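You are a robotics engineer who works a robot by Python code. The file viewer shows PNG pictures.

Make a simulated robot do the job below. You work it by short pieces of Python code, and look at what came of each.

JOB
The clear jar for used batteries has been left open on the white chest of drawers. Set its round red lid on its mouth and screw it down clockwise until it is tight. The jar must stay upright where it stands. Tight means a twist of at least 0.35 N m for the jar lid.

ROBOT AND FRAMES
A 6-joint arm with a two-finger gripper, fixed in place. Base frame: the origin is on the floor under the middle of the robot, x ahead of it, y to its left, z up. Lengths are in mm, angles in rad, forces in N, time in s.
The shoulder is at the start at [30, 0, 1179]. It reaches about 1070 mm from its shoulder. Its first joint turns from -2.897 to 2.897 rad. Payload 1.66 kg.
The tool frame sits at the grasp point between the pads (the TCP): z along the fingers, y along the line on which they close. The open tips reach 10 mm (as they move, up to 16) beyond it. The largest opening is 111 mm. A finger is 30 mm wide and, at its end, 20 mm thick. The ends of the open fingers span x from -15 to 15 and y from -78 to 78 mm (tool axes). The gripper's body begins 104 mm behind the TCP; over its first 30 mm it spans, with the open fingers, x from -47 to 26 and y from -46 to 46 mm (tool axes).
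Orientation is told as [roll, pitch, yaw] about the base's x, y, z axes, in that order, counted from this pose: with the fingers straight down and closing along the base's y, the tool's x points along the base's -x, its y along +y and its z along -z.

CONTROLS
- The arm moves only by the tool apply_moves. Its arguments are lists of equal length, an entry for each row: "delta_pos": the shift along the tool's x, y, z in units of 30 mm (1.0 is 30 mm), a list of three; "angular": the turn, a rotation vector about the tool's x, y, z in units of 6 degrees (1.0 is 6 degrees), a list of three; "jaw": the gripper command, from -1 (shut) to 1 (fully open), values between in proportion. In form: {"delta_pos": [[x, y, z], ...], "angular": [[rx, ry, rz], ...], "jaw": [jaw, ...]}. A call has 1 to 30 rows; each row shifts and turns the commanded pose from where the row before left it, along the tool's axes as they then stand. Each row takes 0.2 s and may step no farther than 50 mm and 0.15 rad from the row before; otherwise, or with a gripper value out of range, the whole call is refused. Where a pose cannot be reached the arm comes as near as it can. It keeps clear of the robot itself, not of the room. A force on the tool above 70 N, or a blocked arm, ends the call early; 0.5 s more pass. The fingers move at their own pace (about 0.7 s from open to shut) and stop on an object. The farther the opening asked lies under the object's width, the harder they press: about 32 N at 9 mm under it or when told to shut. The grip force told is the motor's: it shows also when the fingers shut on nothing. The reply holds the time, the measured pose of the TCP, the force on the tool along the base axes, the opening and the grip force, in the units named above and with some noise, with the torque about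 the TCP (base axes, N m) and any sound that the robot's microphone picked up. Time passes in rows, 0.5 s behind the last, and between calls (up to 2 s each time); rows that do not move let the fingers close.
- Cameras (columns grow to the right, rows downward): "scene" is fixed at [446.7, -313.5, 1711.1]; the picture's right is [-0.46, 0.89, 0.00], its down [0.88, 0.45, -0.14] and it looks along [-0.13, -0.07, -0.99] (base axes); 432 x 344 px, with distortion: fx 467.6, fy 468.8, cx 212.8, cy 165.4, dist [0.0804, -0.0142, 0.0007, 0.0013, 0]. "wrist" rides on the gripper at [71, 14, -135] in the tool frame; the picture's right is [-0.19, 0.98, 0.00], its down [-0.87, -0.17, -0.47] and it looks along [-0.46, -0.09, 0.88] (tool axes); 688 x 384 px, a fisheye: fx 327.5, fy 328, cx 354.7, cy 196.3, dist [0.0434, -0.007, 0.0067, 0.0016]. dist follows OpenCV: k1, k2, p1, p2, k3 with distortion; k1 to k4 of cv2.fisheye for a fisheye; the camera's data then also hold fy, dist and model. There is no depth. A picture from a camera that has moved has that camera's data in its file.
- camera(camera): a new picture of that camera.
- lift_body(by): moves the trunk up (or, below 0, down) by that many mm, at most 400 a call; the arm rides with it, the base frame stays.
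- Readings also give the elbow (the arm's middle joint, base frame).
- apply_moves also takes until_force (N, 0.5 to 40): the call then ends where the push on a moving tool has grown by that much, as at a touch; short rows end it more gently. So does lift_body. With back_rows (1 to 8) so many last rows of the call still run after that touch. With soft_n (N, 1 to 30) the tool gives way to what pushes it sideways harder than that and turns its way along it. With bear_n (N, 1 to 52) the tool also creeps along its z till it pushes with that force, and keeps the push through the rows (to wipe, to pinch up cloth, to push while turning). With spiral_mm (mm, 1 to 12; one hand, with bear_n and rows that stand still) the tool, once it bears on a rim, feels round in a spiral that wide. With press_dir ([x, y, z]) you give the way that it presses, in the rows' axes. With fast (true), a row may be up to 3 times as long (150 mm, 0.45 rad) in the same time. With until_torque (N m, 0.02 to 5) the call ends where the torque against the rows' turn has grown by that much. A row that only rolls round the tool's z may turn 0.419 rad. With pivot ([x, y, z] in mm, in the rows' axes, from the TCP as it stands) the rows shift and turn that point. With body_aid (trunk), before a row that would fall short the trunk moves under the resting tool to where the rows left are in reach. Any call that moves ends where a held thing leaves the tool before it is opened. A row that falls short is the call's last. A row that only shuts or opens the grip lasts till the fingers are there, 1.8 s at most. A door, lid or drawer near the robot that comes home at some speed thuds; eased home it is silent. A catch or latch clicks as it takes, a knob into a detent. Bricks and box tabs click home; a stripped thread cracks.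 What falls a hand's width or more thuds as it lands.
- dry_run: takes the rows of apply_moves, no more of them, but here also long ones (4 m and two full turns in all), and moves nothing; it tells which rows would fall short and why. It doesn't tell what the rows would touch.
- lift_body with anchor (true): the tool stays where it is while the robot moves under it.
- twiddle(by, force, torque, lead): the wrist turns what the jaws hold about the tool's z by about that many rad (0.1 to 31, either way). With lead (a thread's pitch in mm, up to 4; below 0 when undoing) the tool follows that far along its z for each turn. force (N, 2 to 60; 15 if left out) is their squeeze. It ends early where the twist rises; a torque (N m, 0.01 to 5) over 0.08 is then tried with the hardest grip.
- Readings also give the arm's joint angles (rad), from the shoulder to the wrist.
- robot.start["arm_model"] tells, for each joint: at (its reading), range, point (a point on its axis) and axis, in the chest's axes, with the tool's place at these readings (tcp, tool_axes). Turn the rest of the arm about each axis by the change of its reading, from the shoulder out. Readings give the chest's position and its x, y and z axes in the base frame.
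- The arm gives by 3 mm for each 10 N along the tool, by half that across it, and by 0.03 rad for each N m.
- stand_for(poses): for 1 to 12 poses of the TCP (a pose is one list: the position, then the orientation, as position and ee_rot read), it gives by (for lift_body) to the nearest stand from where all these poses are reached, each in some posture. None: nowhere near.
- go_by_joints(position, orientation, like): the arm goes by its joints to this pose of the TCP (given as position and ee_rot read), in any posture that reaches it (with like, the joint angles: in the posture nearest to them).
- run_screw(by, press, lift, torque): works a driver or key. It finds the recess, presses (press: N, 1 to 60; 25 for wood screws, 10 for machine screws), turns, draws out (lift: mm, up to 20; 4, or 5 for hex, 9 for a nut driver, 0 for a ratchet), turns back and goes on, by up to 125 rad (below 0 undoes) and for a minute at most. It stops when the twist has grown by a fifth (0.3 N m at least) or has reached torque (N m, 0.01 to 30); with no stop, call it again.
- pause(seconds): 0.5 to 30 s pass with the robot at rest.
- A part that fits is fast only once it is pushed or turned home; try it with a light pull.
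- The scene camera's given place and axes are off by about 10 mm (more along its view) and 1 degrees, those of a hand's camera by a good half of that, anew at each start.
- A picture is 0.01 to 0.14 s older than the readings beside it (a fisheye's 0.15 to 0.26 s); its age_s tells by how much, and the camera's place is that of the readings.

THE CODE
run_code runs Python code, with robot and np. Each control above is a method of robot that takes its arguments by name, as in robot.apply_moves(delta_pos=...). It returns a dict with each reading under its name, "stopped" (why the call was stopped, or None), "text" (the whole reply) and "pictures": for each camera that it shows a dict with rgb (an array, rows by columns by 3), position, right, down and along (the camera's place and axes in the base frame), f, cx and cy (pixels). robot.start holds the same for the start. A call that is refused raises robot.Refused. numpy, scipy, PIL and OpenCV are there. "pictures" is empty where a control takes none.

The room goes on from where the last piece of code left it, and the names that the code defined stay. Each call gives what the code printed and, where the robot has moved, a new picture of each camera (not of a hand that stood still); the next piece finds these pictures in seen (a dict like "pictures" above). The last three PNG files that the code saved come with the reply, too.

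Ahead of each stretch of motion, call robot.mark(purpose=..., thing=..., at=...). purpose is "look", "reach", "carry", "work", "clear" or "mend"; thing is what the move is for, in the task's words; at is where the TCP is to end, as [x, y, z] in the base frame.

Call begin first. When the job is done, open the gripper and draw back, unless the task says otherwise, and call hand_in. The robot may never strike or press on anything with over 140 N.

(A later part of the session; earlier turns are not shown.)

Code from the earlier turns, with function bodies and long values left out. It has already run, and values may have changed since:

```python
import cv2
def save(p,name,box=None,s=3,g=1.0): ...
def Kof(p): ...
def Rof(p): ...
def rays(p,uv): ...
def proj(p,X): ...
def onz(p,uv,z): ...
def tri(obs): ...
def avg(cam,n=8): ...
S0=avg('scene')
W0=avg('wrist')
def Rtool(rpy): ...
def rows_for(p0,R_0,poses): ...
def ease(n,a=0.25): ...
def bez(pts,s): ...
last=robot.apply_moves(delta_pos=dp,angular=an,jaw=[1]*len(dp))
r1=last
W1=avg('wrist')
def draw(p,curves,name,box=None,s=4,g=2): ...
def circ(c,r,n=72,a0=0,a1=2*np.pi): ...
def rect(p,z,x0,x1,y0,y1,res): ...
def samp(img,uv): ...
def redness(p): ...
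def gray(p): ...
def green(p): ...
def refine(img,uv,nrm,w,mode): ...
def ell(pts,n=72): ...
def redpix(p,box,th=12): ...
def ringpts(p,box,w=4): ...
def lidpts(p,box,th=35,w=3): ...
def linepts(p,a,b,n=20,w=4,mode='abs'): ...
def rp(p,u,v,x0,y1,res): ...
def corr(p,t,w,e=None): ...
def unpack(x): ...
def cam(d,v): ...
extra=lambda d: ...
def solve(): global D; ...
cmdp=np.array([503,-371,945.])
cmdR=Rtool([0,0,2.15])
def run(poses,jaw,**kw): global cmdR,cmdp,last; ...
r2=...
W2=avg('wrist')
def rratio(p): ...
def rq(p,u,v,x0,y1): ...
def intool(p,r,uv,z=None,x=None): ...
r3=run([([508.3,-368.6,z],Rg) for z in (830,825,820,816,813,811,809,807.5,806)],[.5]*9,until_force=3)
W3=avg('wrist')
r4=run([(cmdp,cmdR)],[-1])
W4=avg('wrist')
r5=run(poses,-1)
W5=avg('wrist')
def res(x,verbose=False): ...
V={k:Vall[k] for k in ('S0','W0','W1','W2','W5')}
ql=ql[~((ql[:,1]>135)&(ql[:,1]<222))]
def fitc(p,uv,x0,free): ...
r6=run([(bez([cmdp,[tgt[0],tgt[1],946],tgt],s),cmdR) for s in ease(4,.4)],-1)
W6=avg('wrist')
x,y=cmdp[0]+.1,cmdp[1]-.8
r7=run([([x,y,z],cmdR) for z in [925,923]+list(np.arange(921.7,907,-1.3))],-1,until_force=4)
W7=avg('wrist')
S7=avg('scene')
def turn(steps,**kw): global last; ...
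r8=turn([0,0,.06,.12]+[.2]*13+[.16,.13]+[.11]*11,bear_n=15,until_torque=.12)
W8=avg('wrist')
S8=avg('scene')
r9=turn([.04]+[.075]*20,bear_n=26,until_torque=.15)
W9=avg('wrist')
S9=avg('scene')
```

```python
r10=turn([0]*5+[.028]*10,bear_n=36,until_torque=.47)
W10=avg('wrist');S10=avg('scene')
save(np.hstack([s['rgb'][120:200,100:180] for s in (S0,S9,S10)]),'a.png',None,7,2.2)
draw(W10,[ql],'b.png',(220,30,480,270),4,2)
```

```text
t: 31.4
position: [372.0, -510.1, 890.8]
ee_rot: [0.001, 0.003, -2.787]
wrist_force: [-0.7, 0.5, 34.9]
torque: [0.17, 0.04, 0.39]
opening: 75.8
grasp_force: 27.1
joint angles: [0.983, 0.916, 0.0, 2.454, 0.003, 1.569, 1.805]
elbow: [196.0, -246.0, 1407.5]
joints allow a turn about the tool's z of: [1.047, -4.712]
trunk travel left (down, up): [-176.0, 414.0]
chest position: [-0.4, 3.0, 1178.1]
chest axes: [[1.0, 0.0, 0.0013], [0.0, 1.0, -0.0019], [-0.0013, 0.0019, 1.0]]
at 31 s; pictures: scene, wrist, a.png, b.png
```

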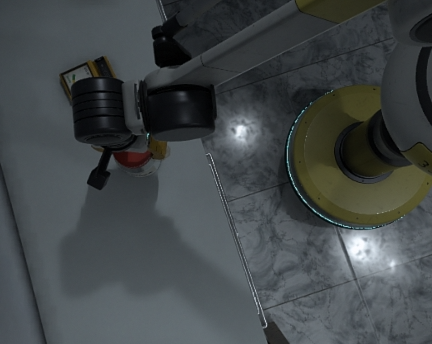

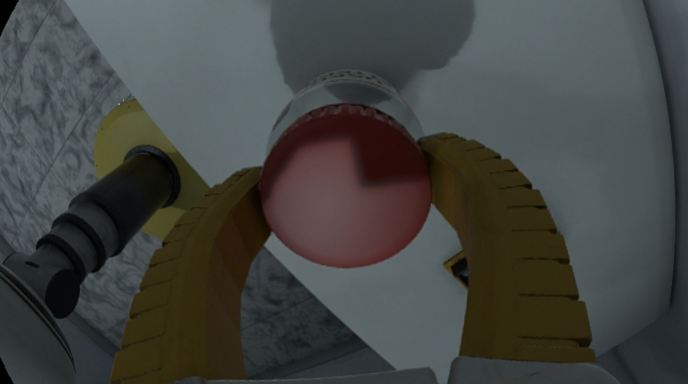

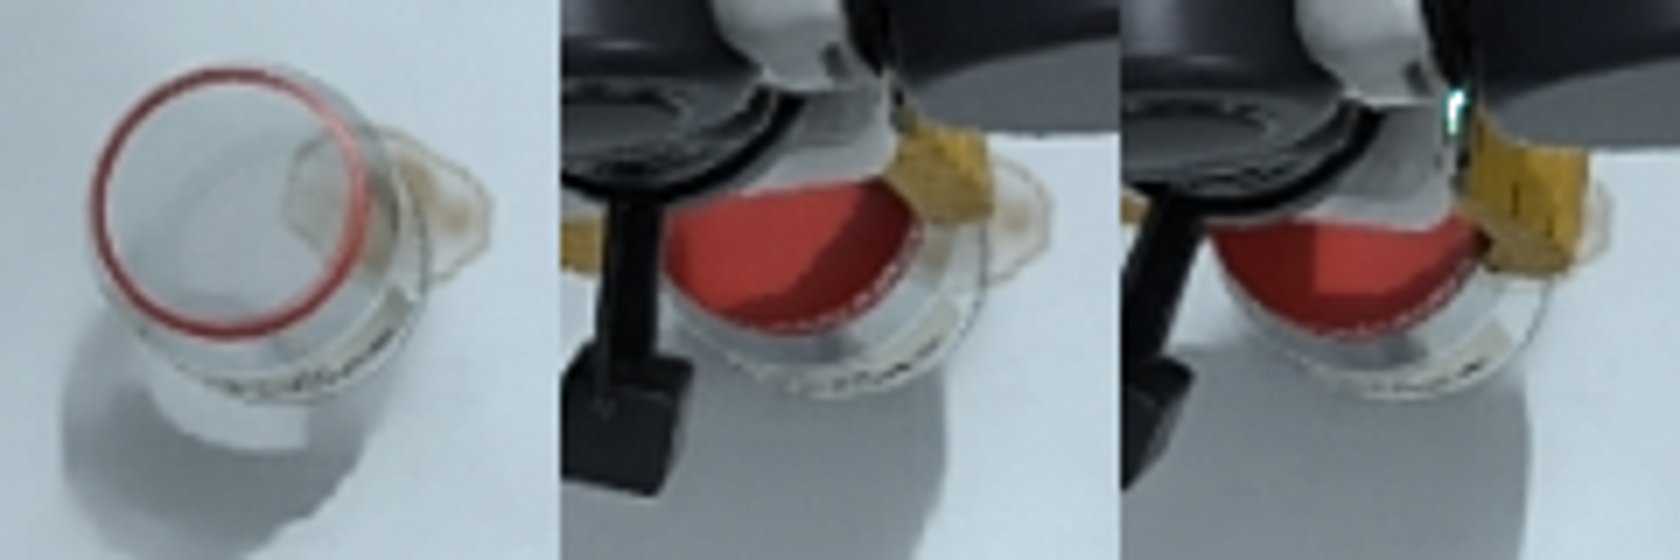

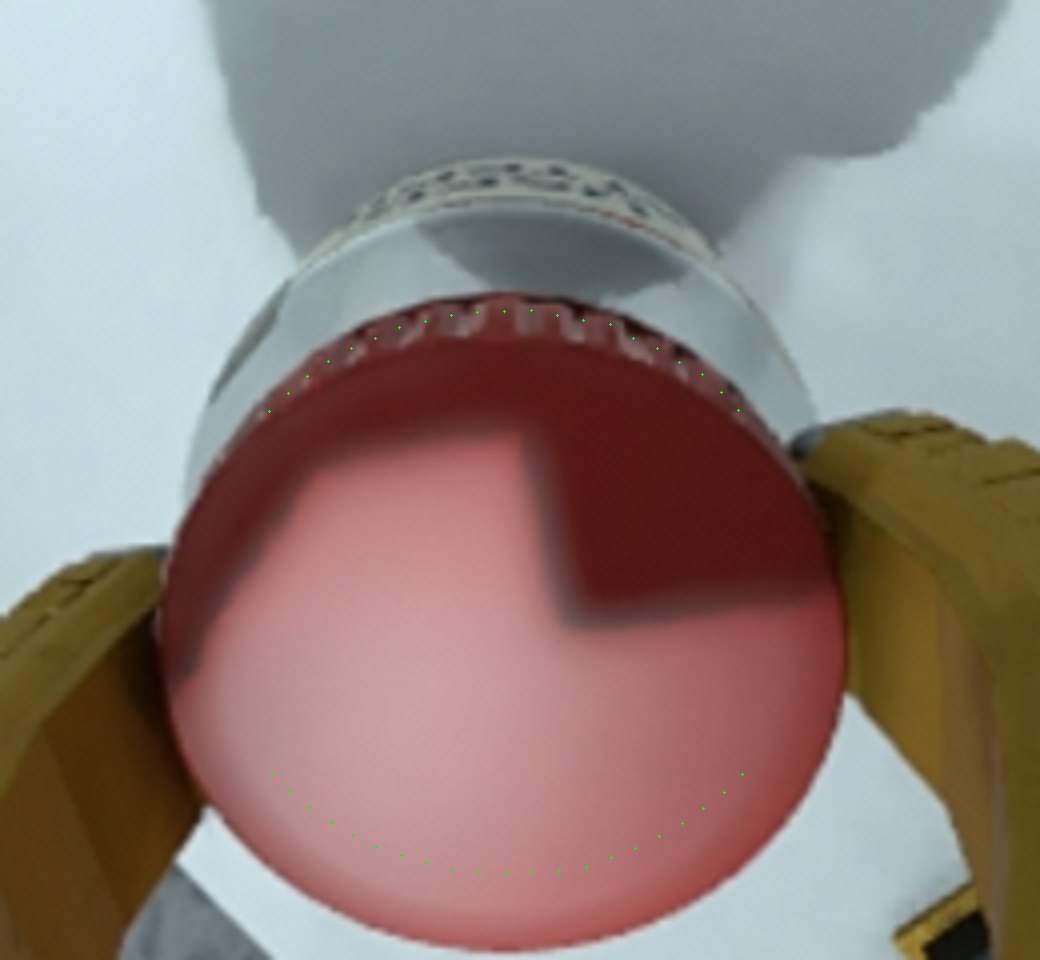

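```python
def wc(W): return corr(W,D['wt'],D['ww']/1000)
def sc(S): return corr(S,D['st'],D['sw']/1000)
def unwrap(p,cxy,r,z0,z1,a0,a1,da=.25,dz=.5):
    a=np.radians(np.arange(a0,a1,da));z=np.arange(z1,z0,-dz);A,Z=np.meshgrid(a,z)
    uv=proj(p,np.c_[cxy[0]+r*np.cos(A).ravel(),cxy[1]+r*np.sin(A).ravel(),Z.ravel()])
    return cv2.remap(p['rgb'].astype(np.float32),uv[:,0].reshape(A.shape).astype(np.float32),uv[:,1].reshape(A.shape).astype(np.float32),cv2.INTER_CUBIC)
def polar(p,cxyz,r0,r1,a0,a1,da=.15,dr=.15):
    a=np.radians(np.arange(a0,a1,da));r=np.arange(r0,r1,dr);A,R=np.meshgrid(a,r)
    uv=proj(p,np.c_[cxyz[0]+(R*np.cos(A)).ravel(),cxyz[1]+(R*np.sin(A)).ravel(),np.full(A.size,cxyz[2])])
    return cv2.remap(p['rgb'].astype(np.float32),uv[:,0].reshape(A.shape).astype(np.float32),uv[:,1].reshape(A.shape).astype(np.float32),cv2.INTER_CUBIC)
J=D['ring'][:2]
save(np.vstack([polar(sc(S),[J[0],J[1],838],30,52,-80,130) for S in (S0,S7,S8,S9,S10)]),'a.png',None,1,2.2)
for W,r,pts in ((W9,r9,[[805,435],[170,542]]),(W10,r10,[[806,438],[158,552]])):
    for x in (11,13): print(x,intool(wc(W),r,np.array(pts)/4+[219.5,29.5],x=x))
c1=cam(D,'W1')
draw(W1,[proj(c1,circ([J[0],J[1],z],r)) for z,r in ((792.5,41),(878,42),(891,35.3))],'b.png',(490,0,688,120),7,2)
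save(W10,'c.png',(110,60,600,330),3.5,2.3)
```

```text
11 [[ 11.     38.846   7.489]
 [ 11.    -38.291   9.716]]
13 [[ 13.     37.981   1.84 ]
 [ 13.    -36.108   3.98 ]]
11 [[ 11.     38.346  10.349]
 [ 11.    -41.468  12.095]]
13 [[ 13.     37.467   4.736]
 [ 13.    -39.254   6.414]]
at 31 s; pictures: a.png, b.png, c.png
```

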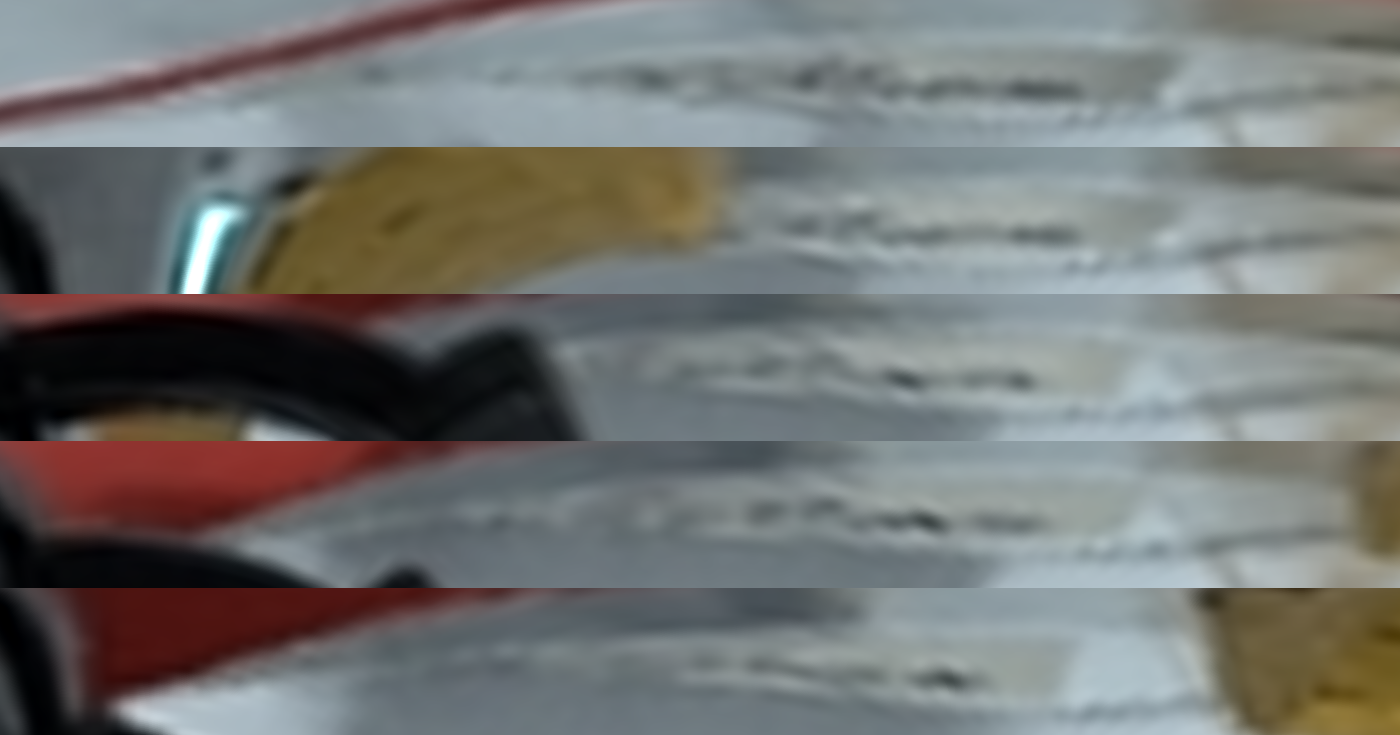

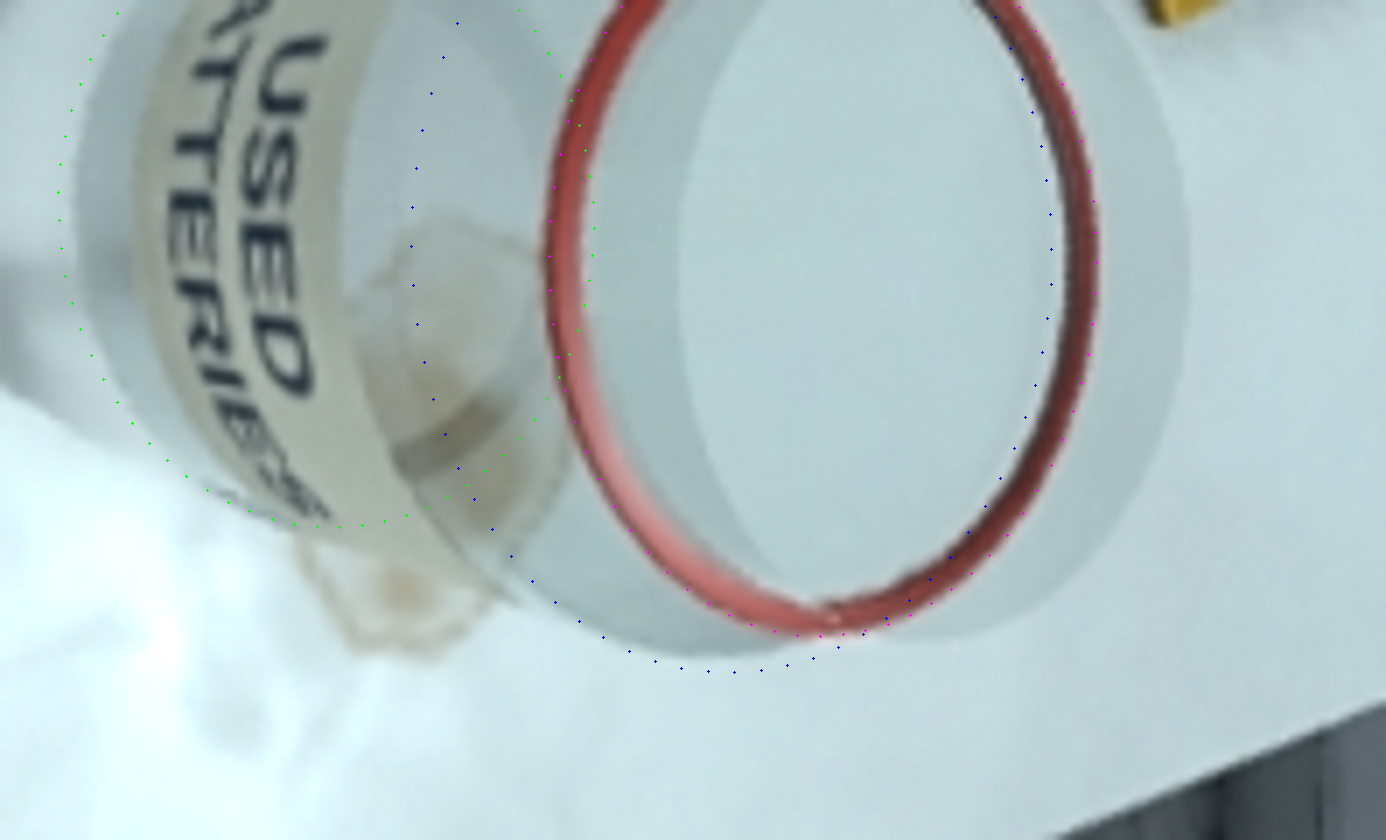

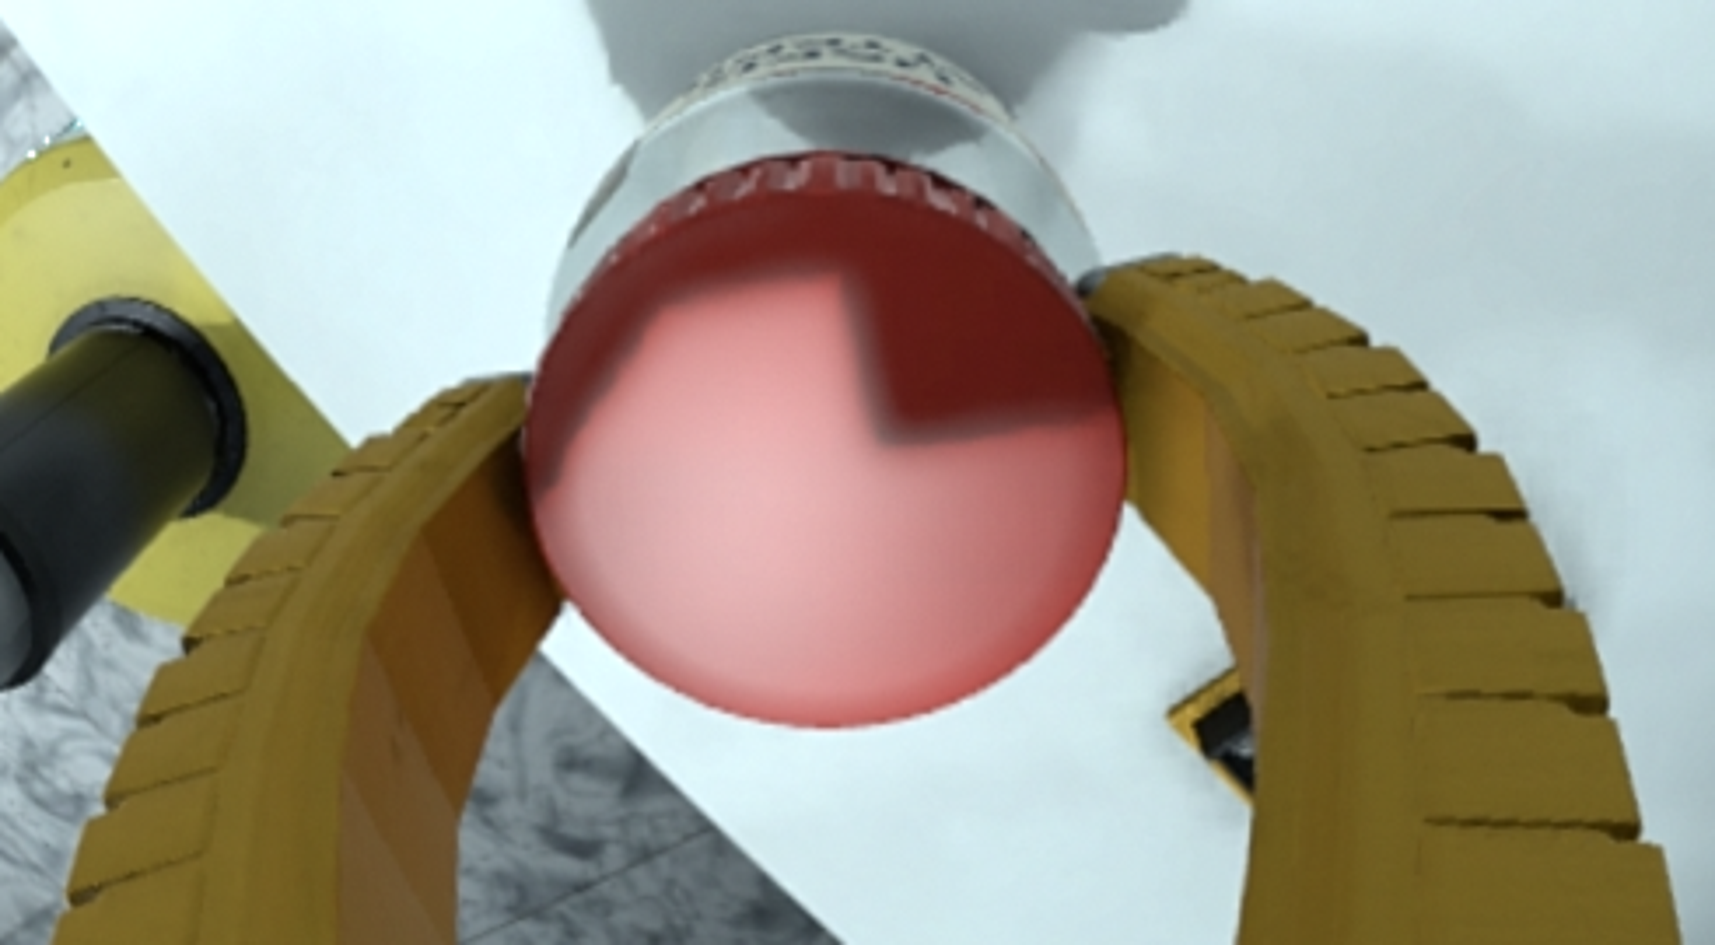

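```python
f=lambda a:np.array(a)/3.5+[109.5,59.5]
print('right near edge',intool(wc(W10),r10,f([[1095,308],[1150,345],[1207,385],[1255,490],[1268,640]]),x=11))
print('right far edge',intool(wc(W10),r10,f([[1127,503],[1170,550],[1213,598],[1240,690]]),x=-12))
print('left near edge',intool(wc(W10),r10,f([[522,430],[470,480],[420,525],[365,640]]),x=11))
print('left far edge',intool(wc(W10),r10,f([[563,603],[530,655],[493,710],[460,820]]),x=-12))
def lidfit(W,pts,z):
    uv,n=ell(np.array(pts)); q,_=refine(rratio(W),uv,n,4,'fall'); v0=q[:,1].min();v1=q[:,1].max()
    q=q[(q[:,1]<v0+25)|(q[:,1]>v1-30)]
    return fitc(wc(W),q,[373,-511,z,D['lid'][3],0,0],[0,1,2])
L9=lidfit(W9,ql+[0,.5],907);L8=lidfit(W8,ql+[0,.5],907);L7=lidfit(W7,ql,911)
L10=lidfit(W10,np.array([[510,336],[160,630],[847,630],[505,950],[205,803],[790,820],[700,390],[310,400]])/4+[219.5,29.5],907)
print(L7,L8,L9,L10,sep='\n')
ims=[]
for W,L in ((W8,L8),(W9,L9),(W10,L10)):
    c_=L[0]; ims.append(unwrap(wc(W),c_[:2],35.5,c_[2]-22,c_[2]+4,-30,90,.08,.3)); ims.append(unwrap(wc(W),c_[:2],40.3,c_[2]-118,c_[2]-40,-30,90,.08,.6))
ims.append(unwrap(cam(D,'W1'),J,40.3,907-118,907-40,-30,90,.08,.6))
save(np.vstack(ims),'a.png',None,1,2.2)
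```

```text
right near edge [[ 11.     36.771  -0.827]
 [ 11.     40.386 -15.104]
 [ 11.     43.485 -27.831]
 [ 11.     41.581 -50.05 ]
 [ 11.     36.158 -70.659]]
right far edge [[-12.     36.903 -10.158]
 [-12.     39.504 -22.392]
 [-12.     41.764 -33.241]
 [-12.     40.262 -49.098]]
left near edge [[ 11.    -36.368  -7.086]
 [ 11.    -39.762 -19.288]
 [ 11.    -43.021 -28.79 ]
 [ 11.    -41.126 -51.1  ]]
left far edge [[-12.    -37.061 -12.033]
 [-12.    -39.015 -23.055]
 [-12.    -41.206 -33.427]
 [-12.    -40.046 -51.924]]
(array([ 372.012, -511.254,  911.372,   35.47 ,    0.   ,    0.   ]), np.float64(0.13583689502498164))
(array([ 373.001, -511.341,  906.624,   35.47 ,    0.   ,    0.   ]), np.float64(0.08644348590365307))
(array([ 372.829, -513.298,  908.927,   35.47 ,    0.   ,    0.   ]), np.float64(0.09415218588991457))
(array([ 372.84 , -510.411,  908.037,   35.47 ,    0.   ,    0.   ]), np.float64(0.1576358307698431))
at 31 s; pictures: a.png
```

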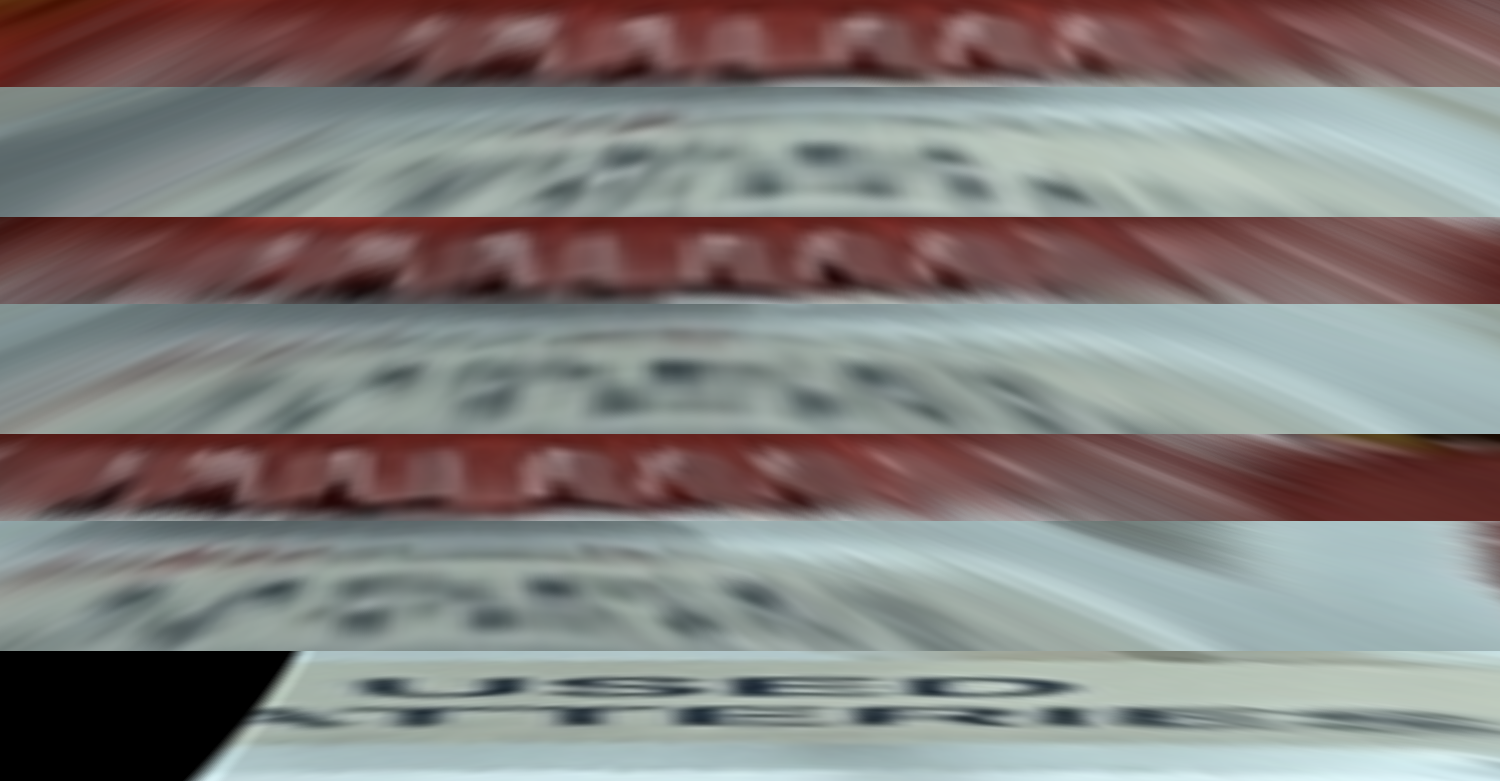

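```python
def toolcam(W,r):
    p=wc(W);Rt=Rtool(r['ee_rot']);q=dict(p)
    q['position']=Rt.T@(p['position']-np.array(r['position']));q['right'],q['down'],q['along']=(Rt.T@Rof(p)).T; return q
tcs=[toolcam(W,r) for W,r in ((W1,r1),(W2,r2),(W3,r3),(W4,r4),(W5,r5),(W6,r6),(W7,r7),(W8,r8),(W9,r9),(W10,r10))]
TC=dict(tcs[0])
for k in ('position','right','down','along'): TC[k]=np.mean([t[k] for t in tcs],0)
print(TC['position'])
def side(W,x,res=.12):
    y=np.arange(-75,75,res);z=np.arange(-35,25,res);Y,Z=np.meshgrid(y,z)
    uv=proj(TC,np.c_[np.full(Y.size,x),Y.ravel(),Z.ravel()])
    im=cv2.remap(W['rgb'].astype(np.float32),uv[:,0].reshape(Y.shape).astype(np.float32),uv[:,1].reshape(Y.shape).astype(np.float32),cv2.INTER_CUBIC)
    for zz in (-20,-10,0,10,20): im[int((zz+35)/res),::6]=(0,120,0)
    for yy in (-40,-35.5,35.5,40): im[::6,int((yy+75)/res)]=(0,120,120)
    return im
save(np.vstack([side(W,13.5) for W in (W9,W10)]),'a.png',None,1.2,2.5)
save(np.hstack([unwrap(cam(D,'W0'),J,0,0,1,0,1)*0]),'tmp.jpg',None,1,1)
# jar profile from the start view: vertical plane through the axis, square to the view
p=cam(D,'W0');d=J-p['position'][:2];d/=np.linalg.norm(d);e=np.array([d[1],-d[0]])
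s,z=np.meshgrid(np.arange(-55,55,.15),np.arange(935,820,-.15))
uv=proj(p,np.c_[J[0]+e[0]*s.ravel(),J[1]+e[1]*s.ravel(),z.ravel()])
draw(W0,[proj(p,circ([J[0],J[1],z_],r_)) for z_,r_ in ((877,40.3),(906.3,32.4))],'b.png',(0,130,110,225),10,2)
```

```text
[  62.606   16.298 -134.079]
at 31 s; pictures: a.png, b.png
```

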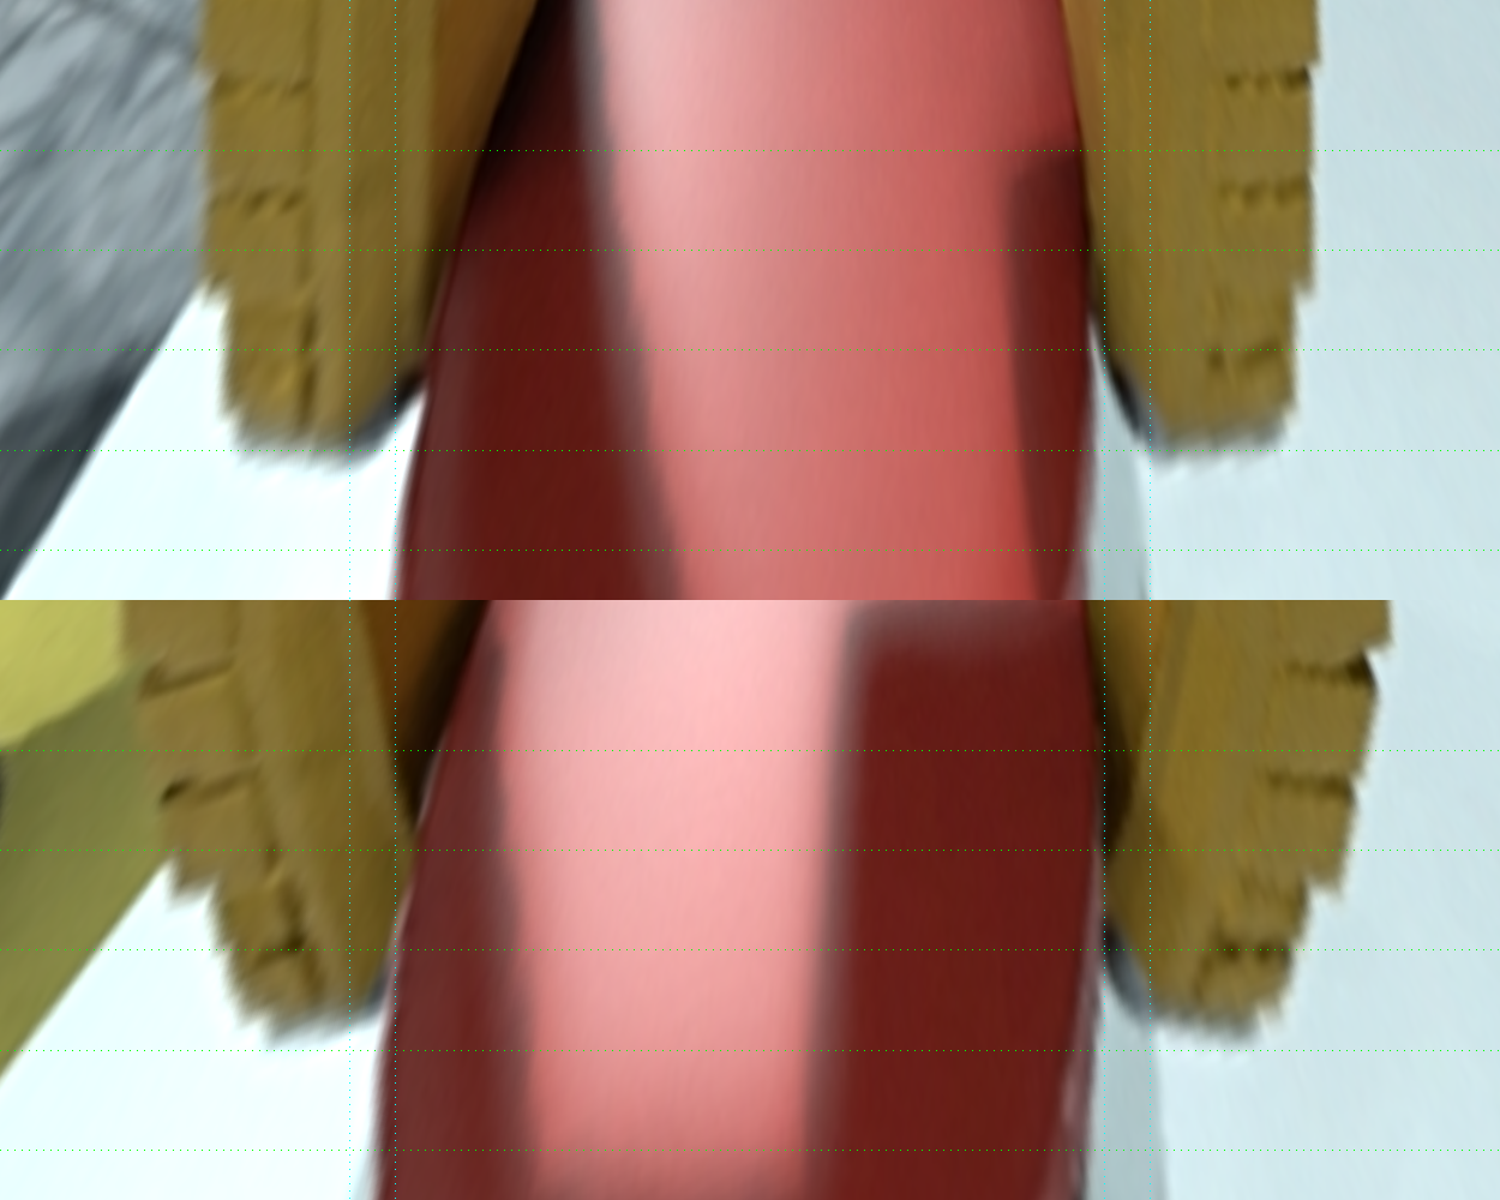

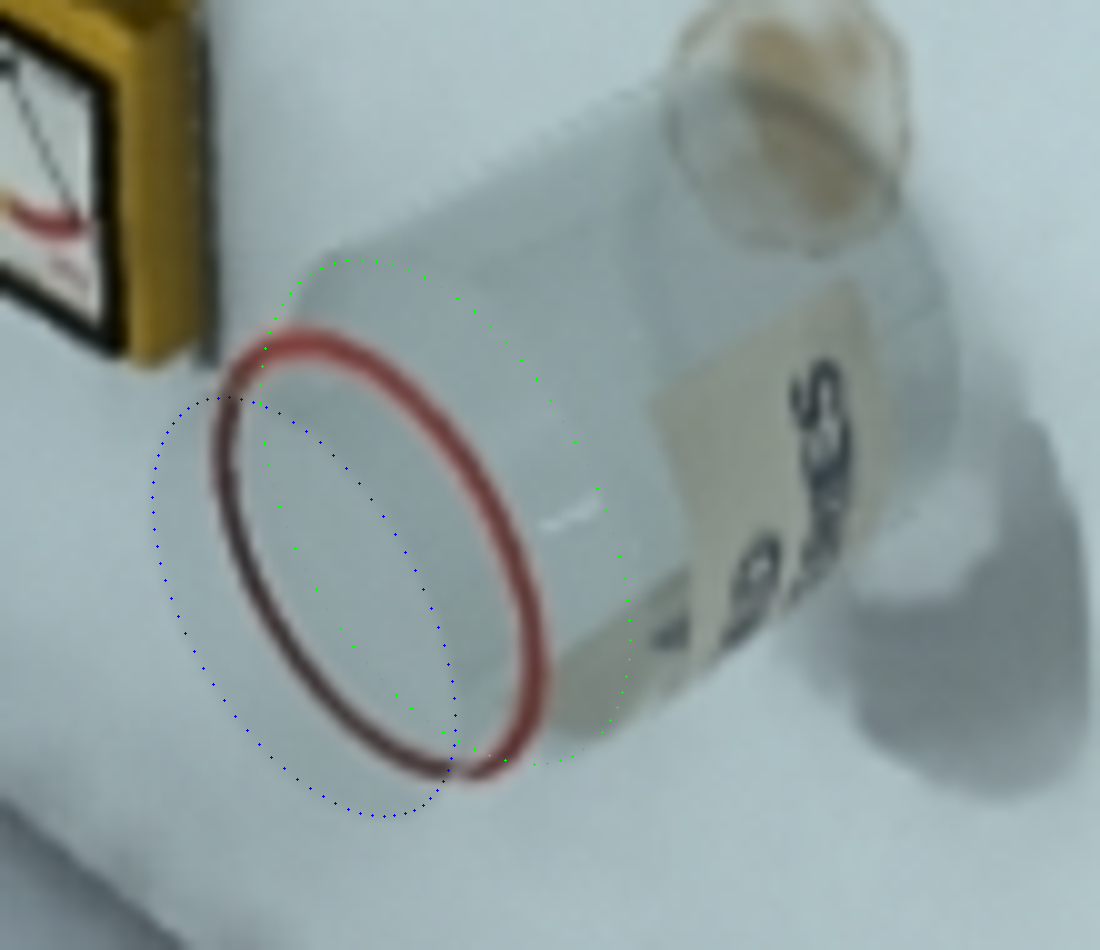

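```python
robot.mark(purpose='mend',thing='clear jar',at=[373,-511,893])
r11=turn([0]*4+[-.05,-.08,-.08,-.05],bear_n=4)
W11=avg('wrist');S11=avg('scene')
save(np.vstack([polar(sc(S),[J[0],J[1],838],30,52,-80,130) for S in (S0,S9,S10,S11)]),'a.png',None,1,2.2)
save(W11,'c.png',(110,60,600,330),3,2.3)
```

```text
t: 33.3
position: [373.5, -512.3, 895.6]
ee_rot: [0.003, 0.009, -2.547]
wrist_force: [2.4, 0.9, 5.9]
torque: [0.16, -0.1, -0.08]
opening: 69.8
grasp_force: 29.0
joint angles: [0.983, 0.902, 0.0, 2.443, 0.007, 1.569, 1.566]
elbow: [192.2, -246.5, 1411.4]
joints allow a turn about the tool's z of: [1.396, -4.538]
trunk travel left (down, up): [-176.0, 414.0]
chest position: [0.0, 0.1, 1178.2]
chest axes: [[1.0, 0.0, 0.0003], [0.0, 1.0, -0.0003], [-0.0003, 0.0003, 1.0]]
at 33 s; pictures: scene, wrist, a.png, c.png
```

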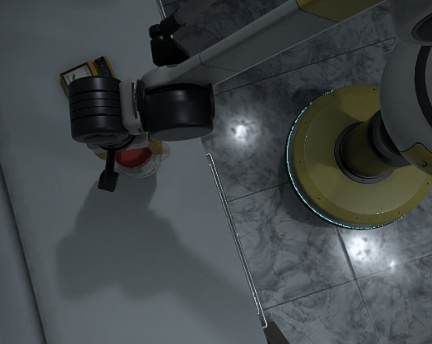

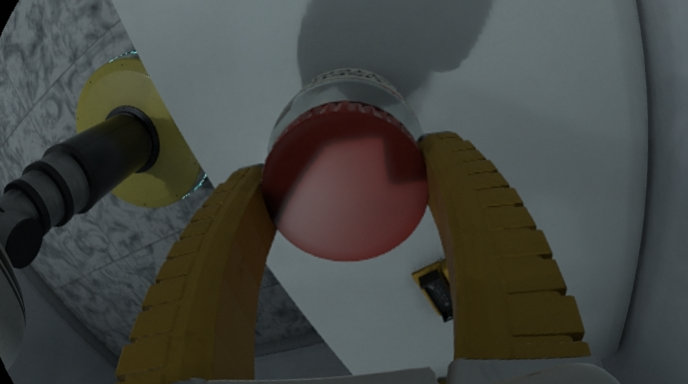

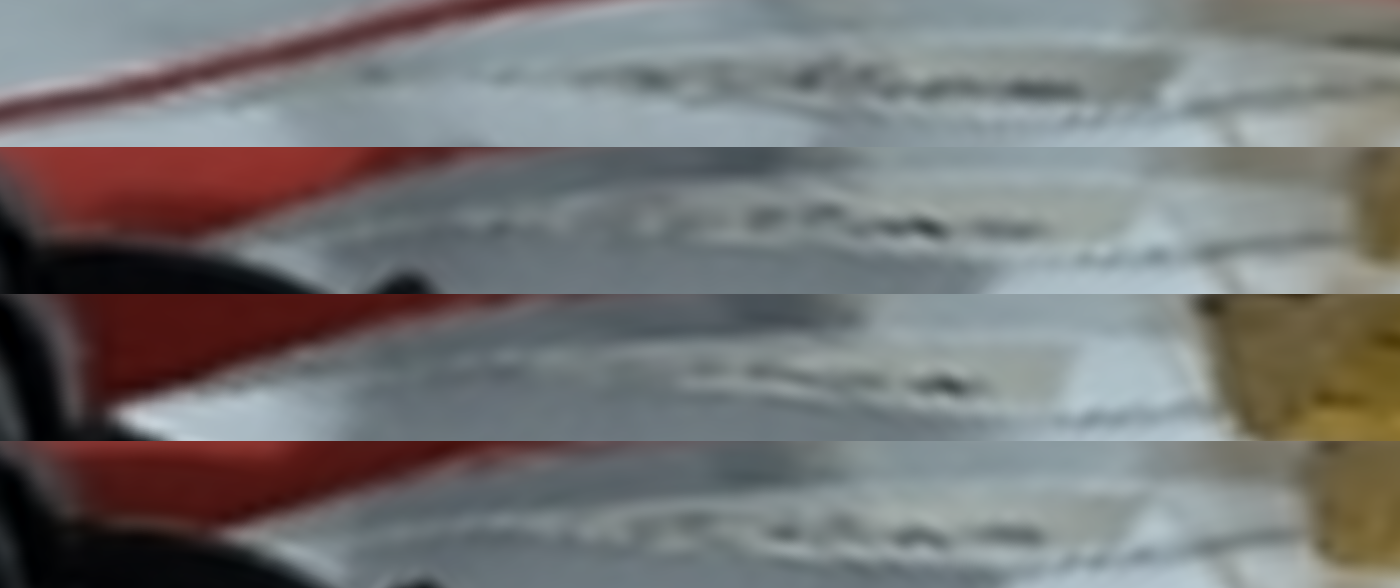

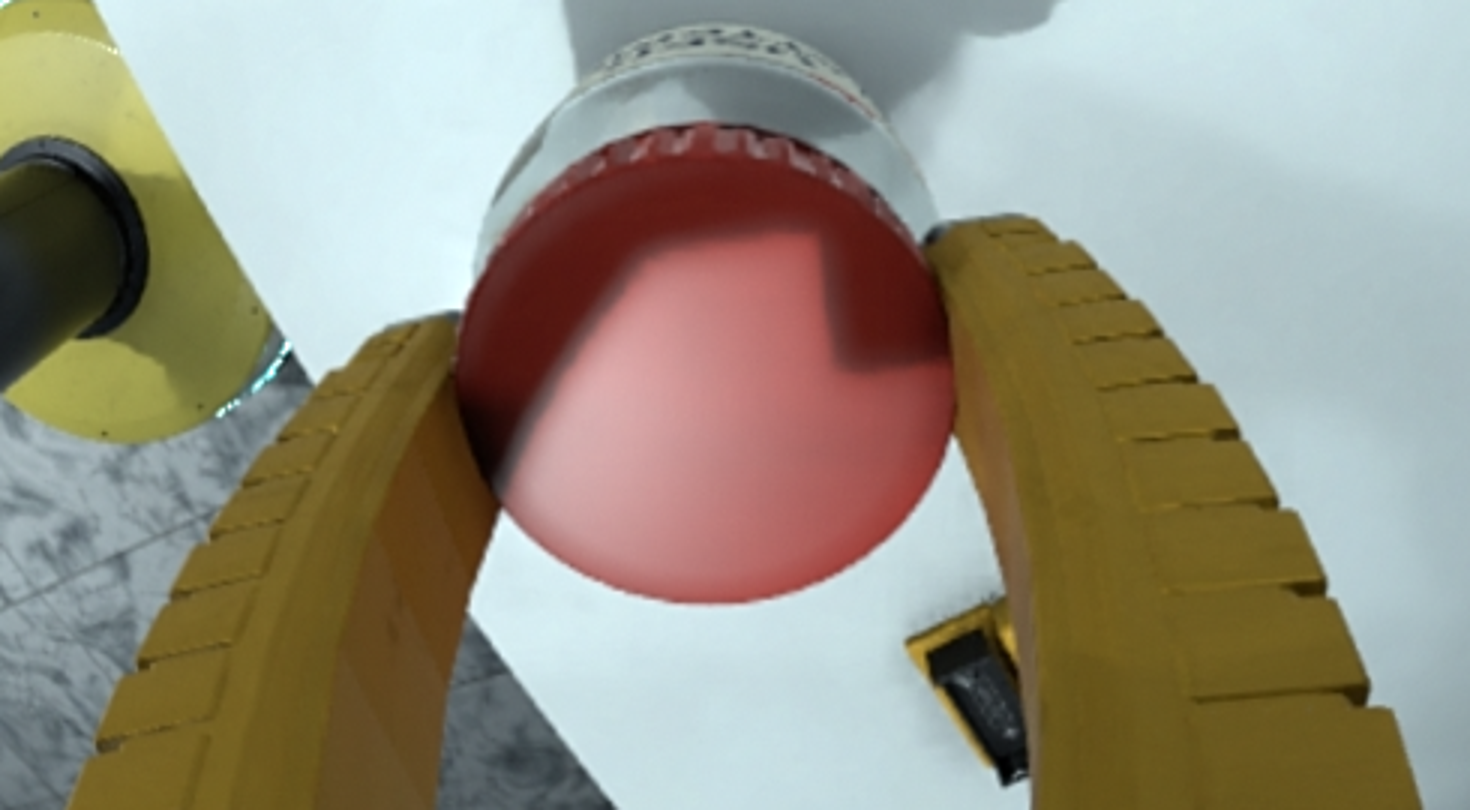

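```python
L11=lidfit(W11,np.array([[705,155],[459,360],[953,370],[705,603],[497,500],[905,510],[850,198],[560,200]])/3+[109.5,59.5],907)
def lidtool(W,pts,z):
    uv,n=ell(np.array(pts)); q,_=refine(rratio(W),uv,n,4,'fall'); v0=q[:,1].min();v1=q[:,1].max()
    q=q[(q[:,1]<v0+25)|(q[:,1]>v1-30)]
    return fitc(TC,q,[0,0,z,D['lid'][3],0,0],[0,1,2])
print(L11,lidtool(W11,np.array([[705,155],[459,360],[953,370],[705,603],[497,500],[905,510],[850,198],[560,200]])/3+[109.5,59.5],-10))
jw=lambda o:2*o/111-1
robot.mark(purpose='mend',thing='round red lid',at=[373,-511.5,922])
dz=[0,-4,-10,-11,-7,0]
last=robot.apply_moves(delta_pos=[[0,0,d/30] for d in dz],angular=[[0,0,0]]*6,jaw=[jw(80)]*5+[jw(40)])
print(last['text']);r12=last
W12=avg('wrist')
save(W12,'c.png',(110,60,600,330),3,2.3)
```

```text
(array([ 374.335, -511.789,  907.361,   35.47 ,    0.   ,    0.   ]), np.float64(0.09899683211735821)) (array([  0.753,   1.123, -12.37 ,  35.47 ,   0.   ,   0.   ]), np.float64(0.10426444299459961))
t: 35.9
position: [374.4, -513.3, 925.9]
ee_rot: [0.004, -0.002, -2.549]
wrist_force: [1.0, -0.3, -0.3]
torque: [0.01, -0.01, 0.0]
opening: 40.8
grasp_force: 2.2
joint angles: [0.979, 0.845, 0.0, 2.384, -0.002, 1.569, 1.569]
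elbow: [186.2, -233.0, 1426.5]
joints allow a turn about the tool's z of: [1.396, -4.538]
trunk travel left (down, up): [-176.0, 414.0]
chest position: [0.3, -0.2, 1178.1]
chest axes: [[1.0, 0.0, 0.0], [0.0, 1.0, 0.0], [0.0, 0.0, 1.0]]
at 36 s; pictures: scene, wrist, c.png
```

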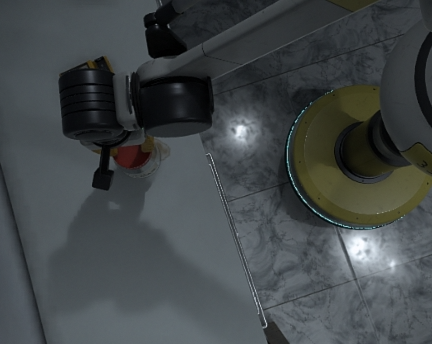

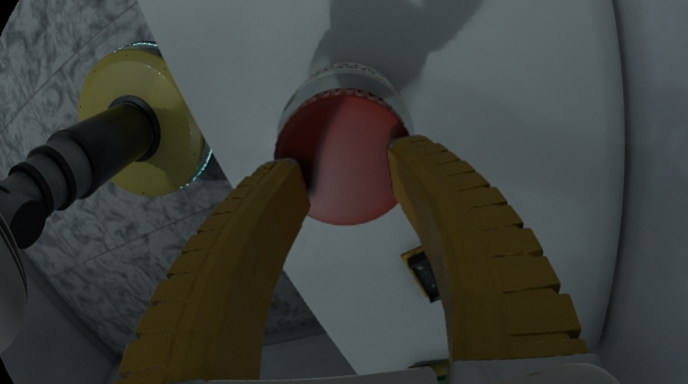

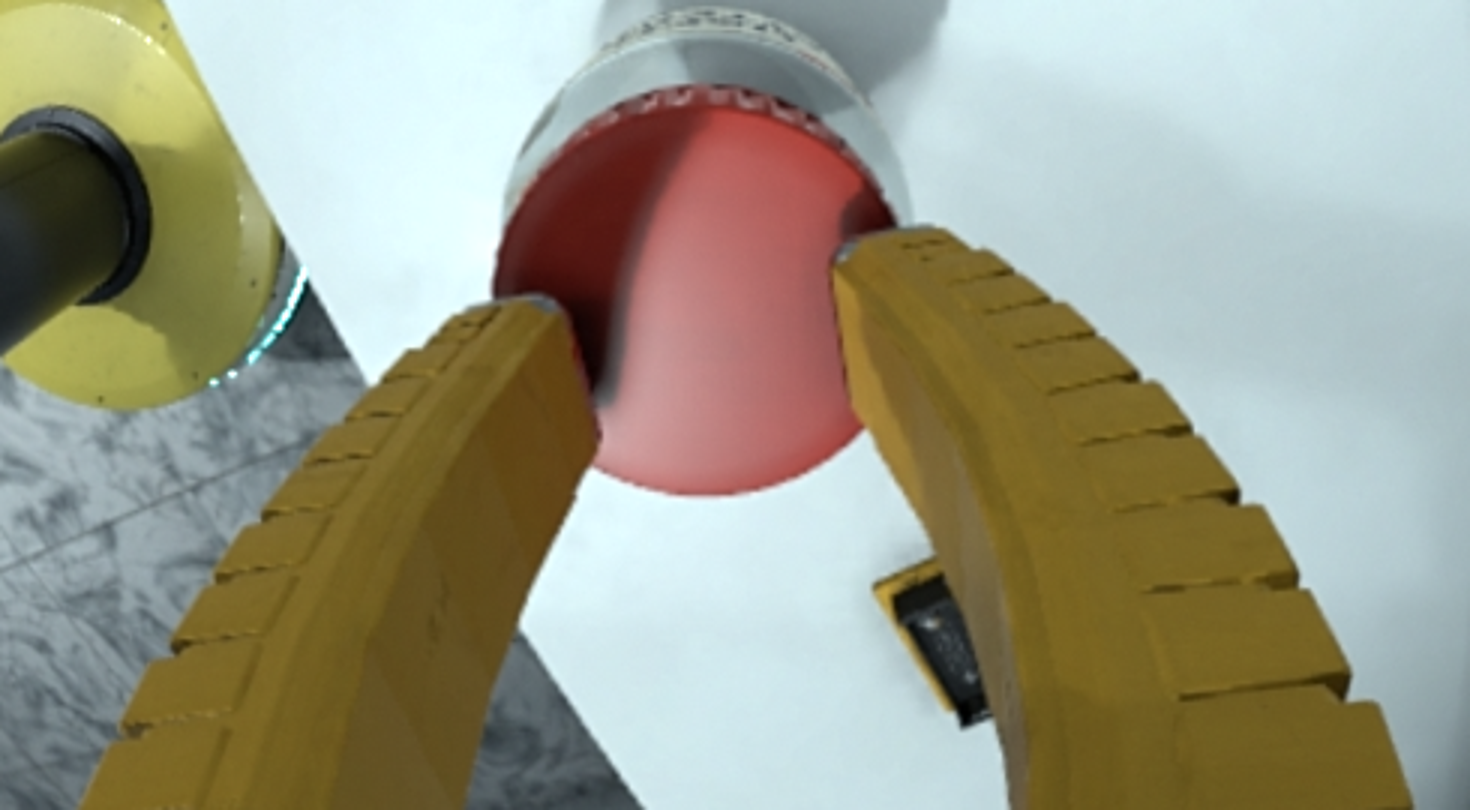

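```python
uv,n=ell(np.array([[705,108],[497,280],[890,222],[705,495],[605,468],[850,440],[820,142],[580,152]])/3+[109.5,59.5])
q,_=refine(rratio(W12),uv,n,3,'fall'); q=q[(q[:,1]<125)|((q[:,1]>208)&(q[:,0]>315))]
Lt=fitc(TC,q,[0,0,18,D['lid'][3],0,0],[0,1,2]);print(Lt)
off=np.clip(Lt[0][:2],-2.5,2.5)
robot.mark(purpose='work',thing='round red lid',at=[373.5,-512,917])
last=robot.apply_moves(delta_pos=[[off[0]/30,off[1]/30,1/30]]+[[0,0,1.6/30]]*12,angular=[[0,0,0]]*13,jaw=[jw(40)]*13,until_force=8)
print(last['text'])
last=robot.apply_moves(delta_pos=[[0,0,0]]*3,angular=[[0,0,0]]*3,jaw=[jw(40)]*3,bear_n=24)
print(last['text']);r13=last
W13=avg('wrist');S13=avg('scene')
save(W13,'c.png',(110,60,600,330),3,2.3)
```

```text
(array([ 1.606,  0.168, 18.309, 35.47 ,  0.   ,  0.   ]), np.float64(0.12432406905112739))
t: 37.7
position: [375.0, -510.8, 922.6]
ee_rot: [0.004, -0.002, -2.549]
wrist_force: [-0.7, 0.5, 0.6]
torque: [0.01, 0.02, -0.01]
opening: 39.9
grasp_force: 1.5
joint angles: [0.976, 0.852, 0.0, 2.393, -0.002, 1.569, 1.573]
elbow: [187.7, -232.3, 1428.0]
joints allow a turn about the tool's z of: [1.396, -4.538]
trunk travel left (down, up): [-176.0, 414.0]
chest position: [0.3, -0.2, 1178.1]
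chest axes: [[1.0, 0.0, 0.0], [0.0, 1.0, 0.0], [0.0, 0.0, 1.0]]
stopped in row 7: the force on the tool changed by as much as was asked; the commanded pose now lies on the row's line, as far along as the tool got
t: 38.5
position: [375.1, -511.3, 920.1]
ee_rot: [0.007, -0.002, -2.546]
wrist_force: [0.6, -0.7, 20.9]
mean force: [1.24, -0.83, 14.91]
torque: [-0.02, 0.01, -0.03]
opening: 41.1
grasp_force: 5.1
joint angles: [0.976, 0.857, 0.0, 2.398, -0.002, 1.567, 1.573]
elbow: [190.9, -233.4, 1423.6]
joints allow a turn about the tool's z of: [1.396, -4.538]
trunk travel left (down, up): [-176.0, 414.0]
chest position: [-1.3, 1.7, 1178.7]
chest axes: [[1.0, 0.0, 0.0008], [0.0, 1.0, -0.0011], [-0.0008, 0.0011, 1.0]]
at 39 s; pictures: scene, wrist, c.png
```

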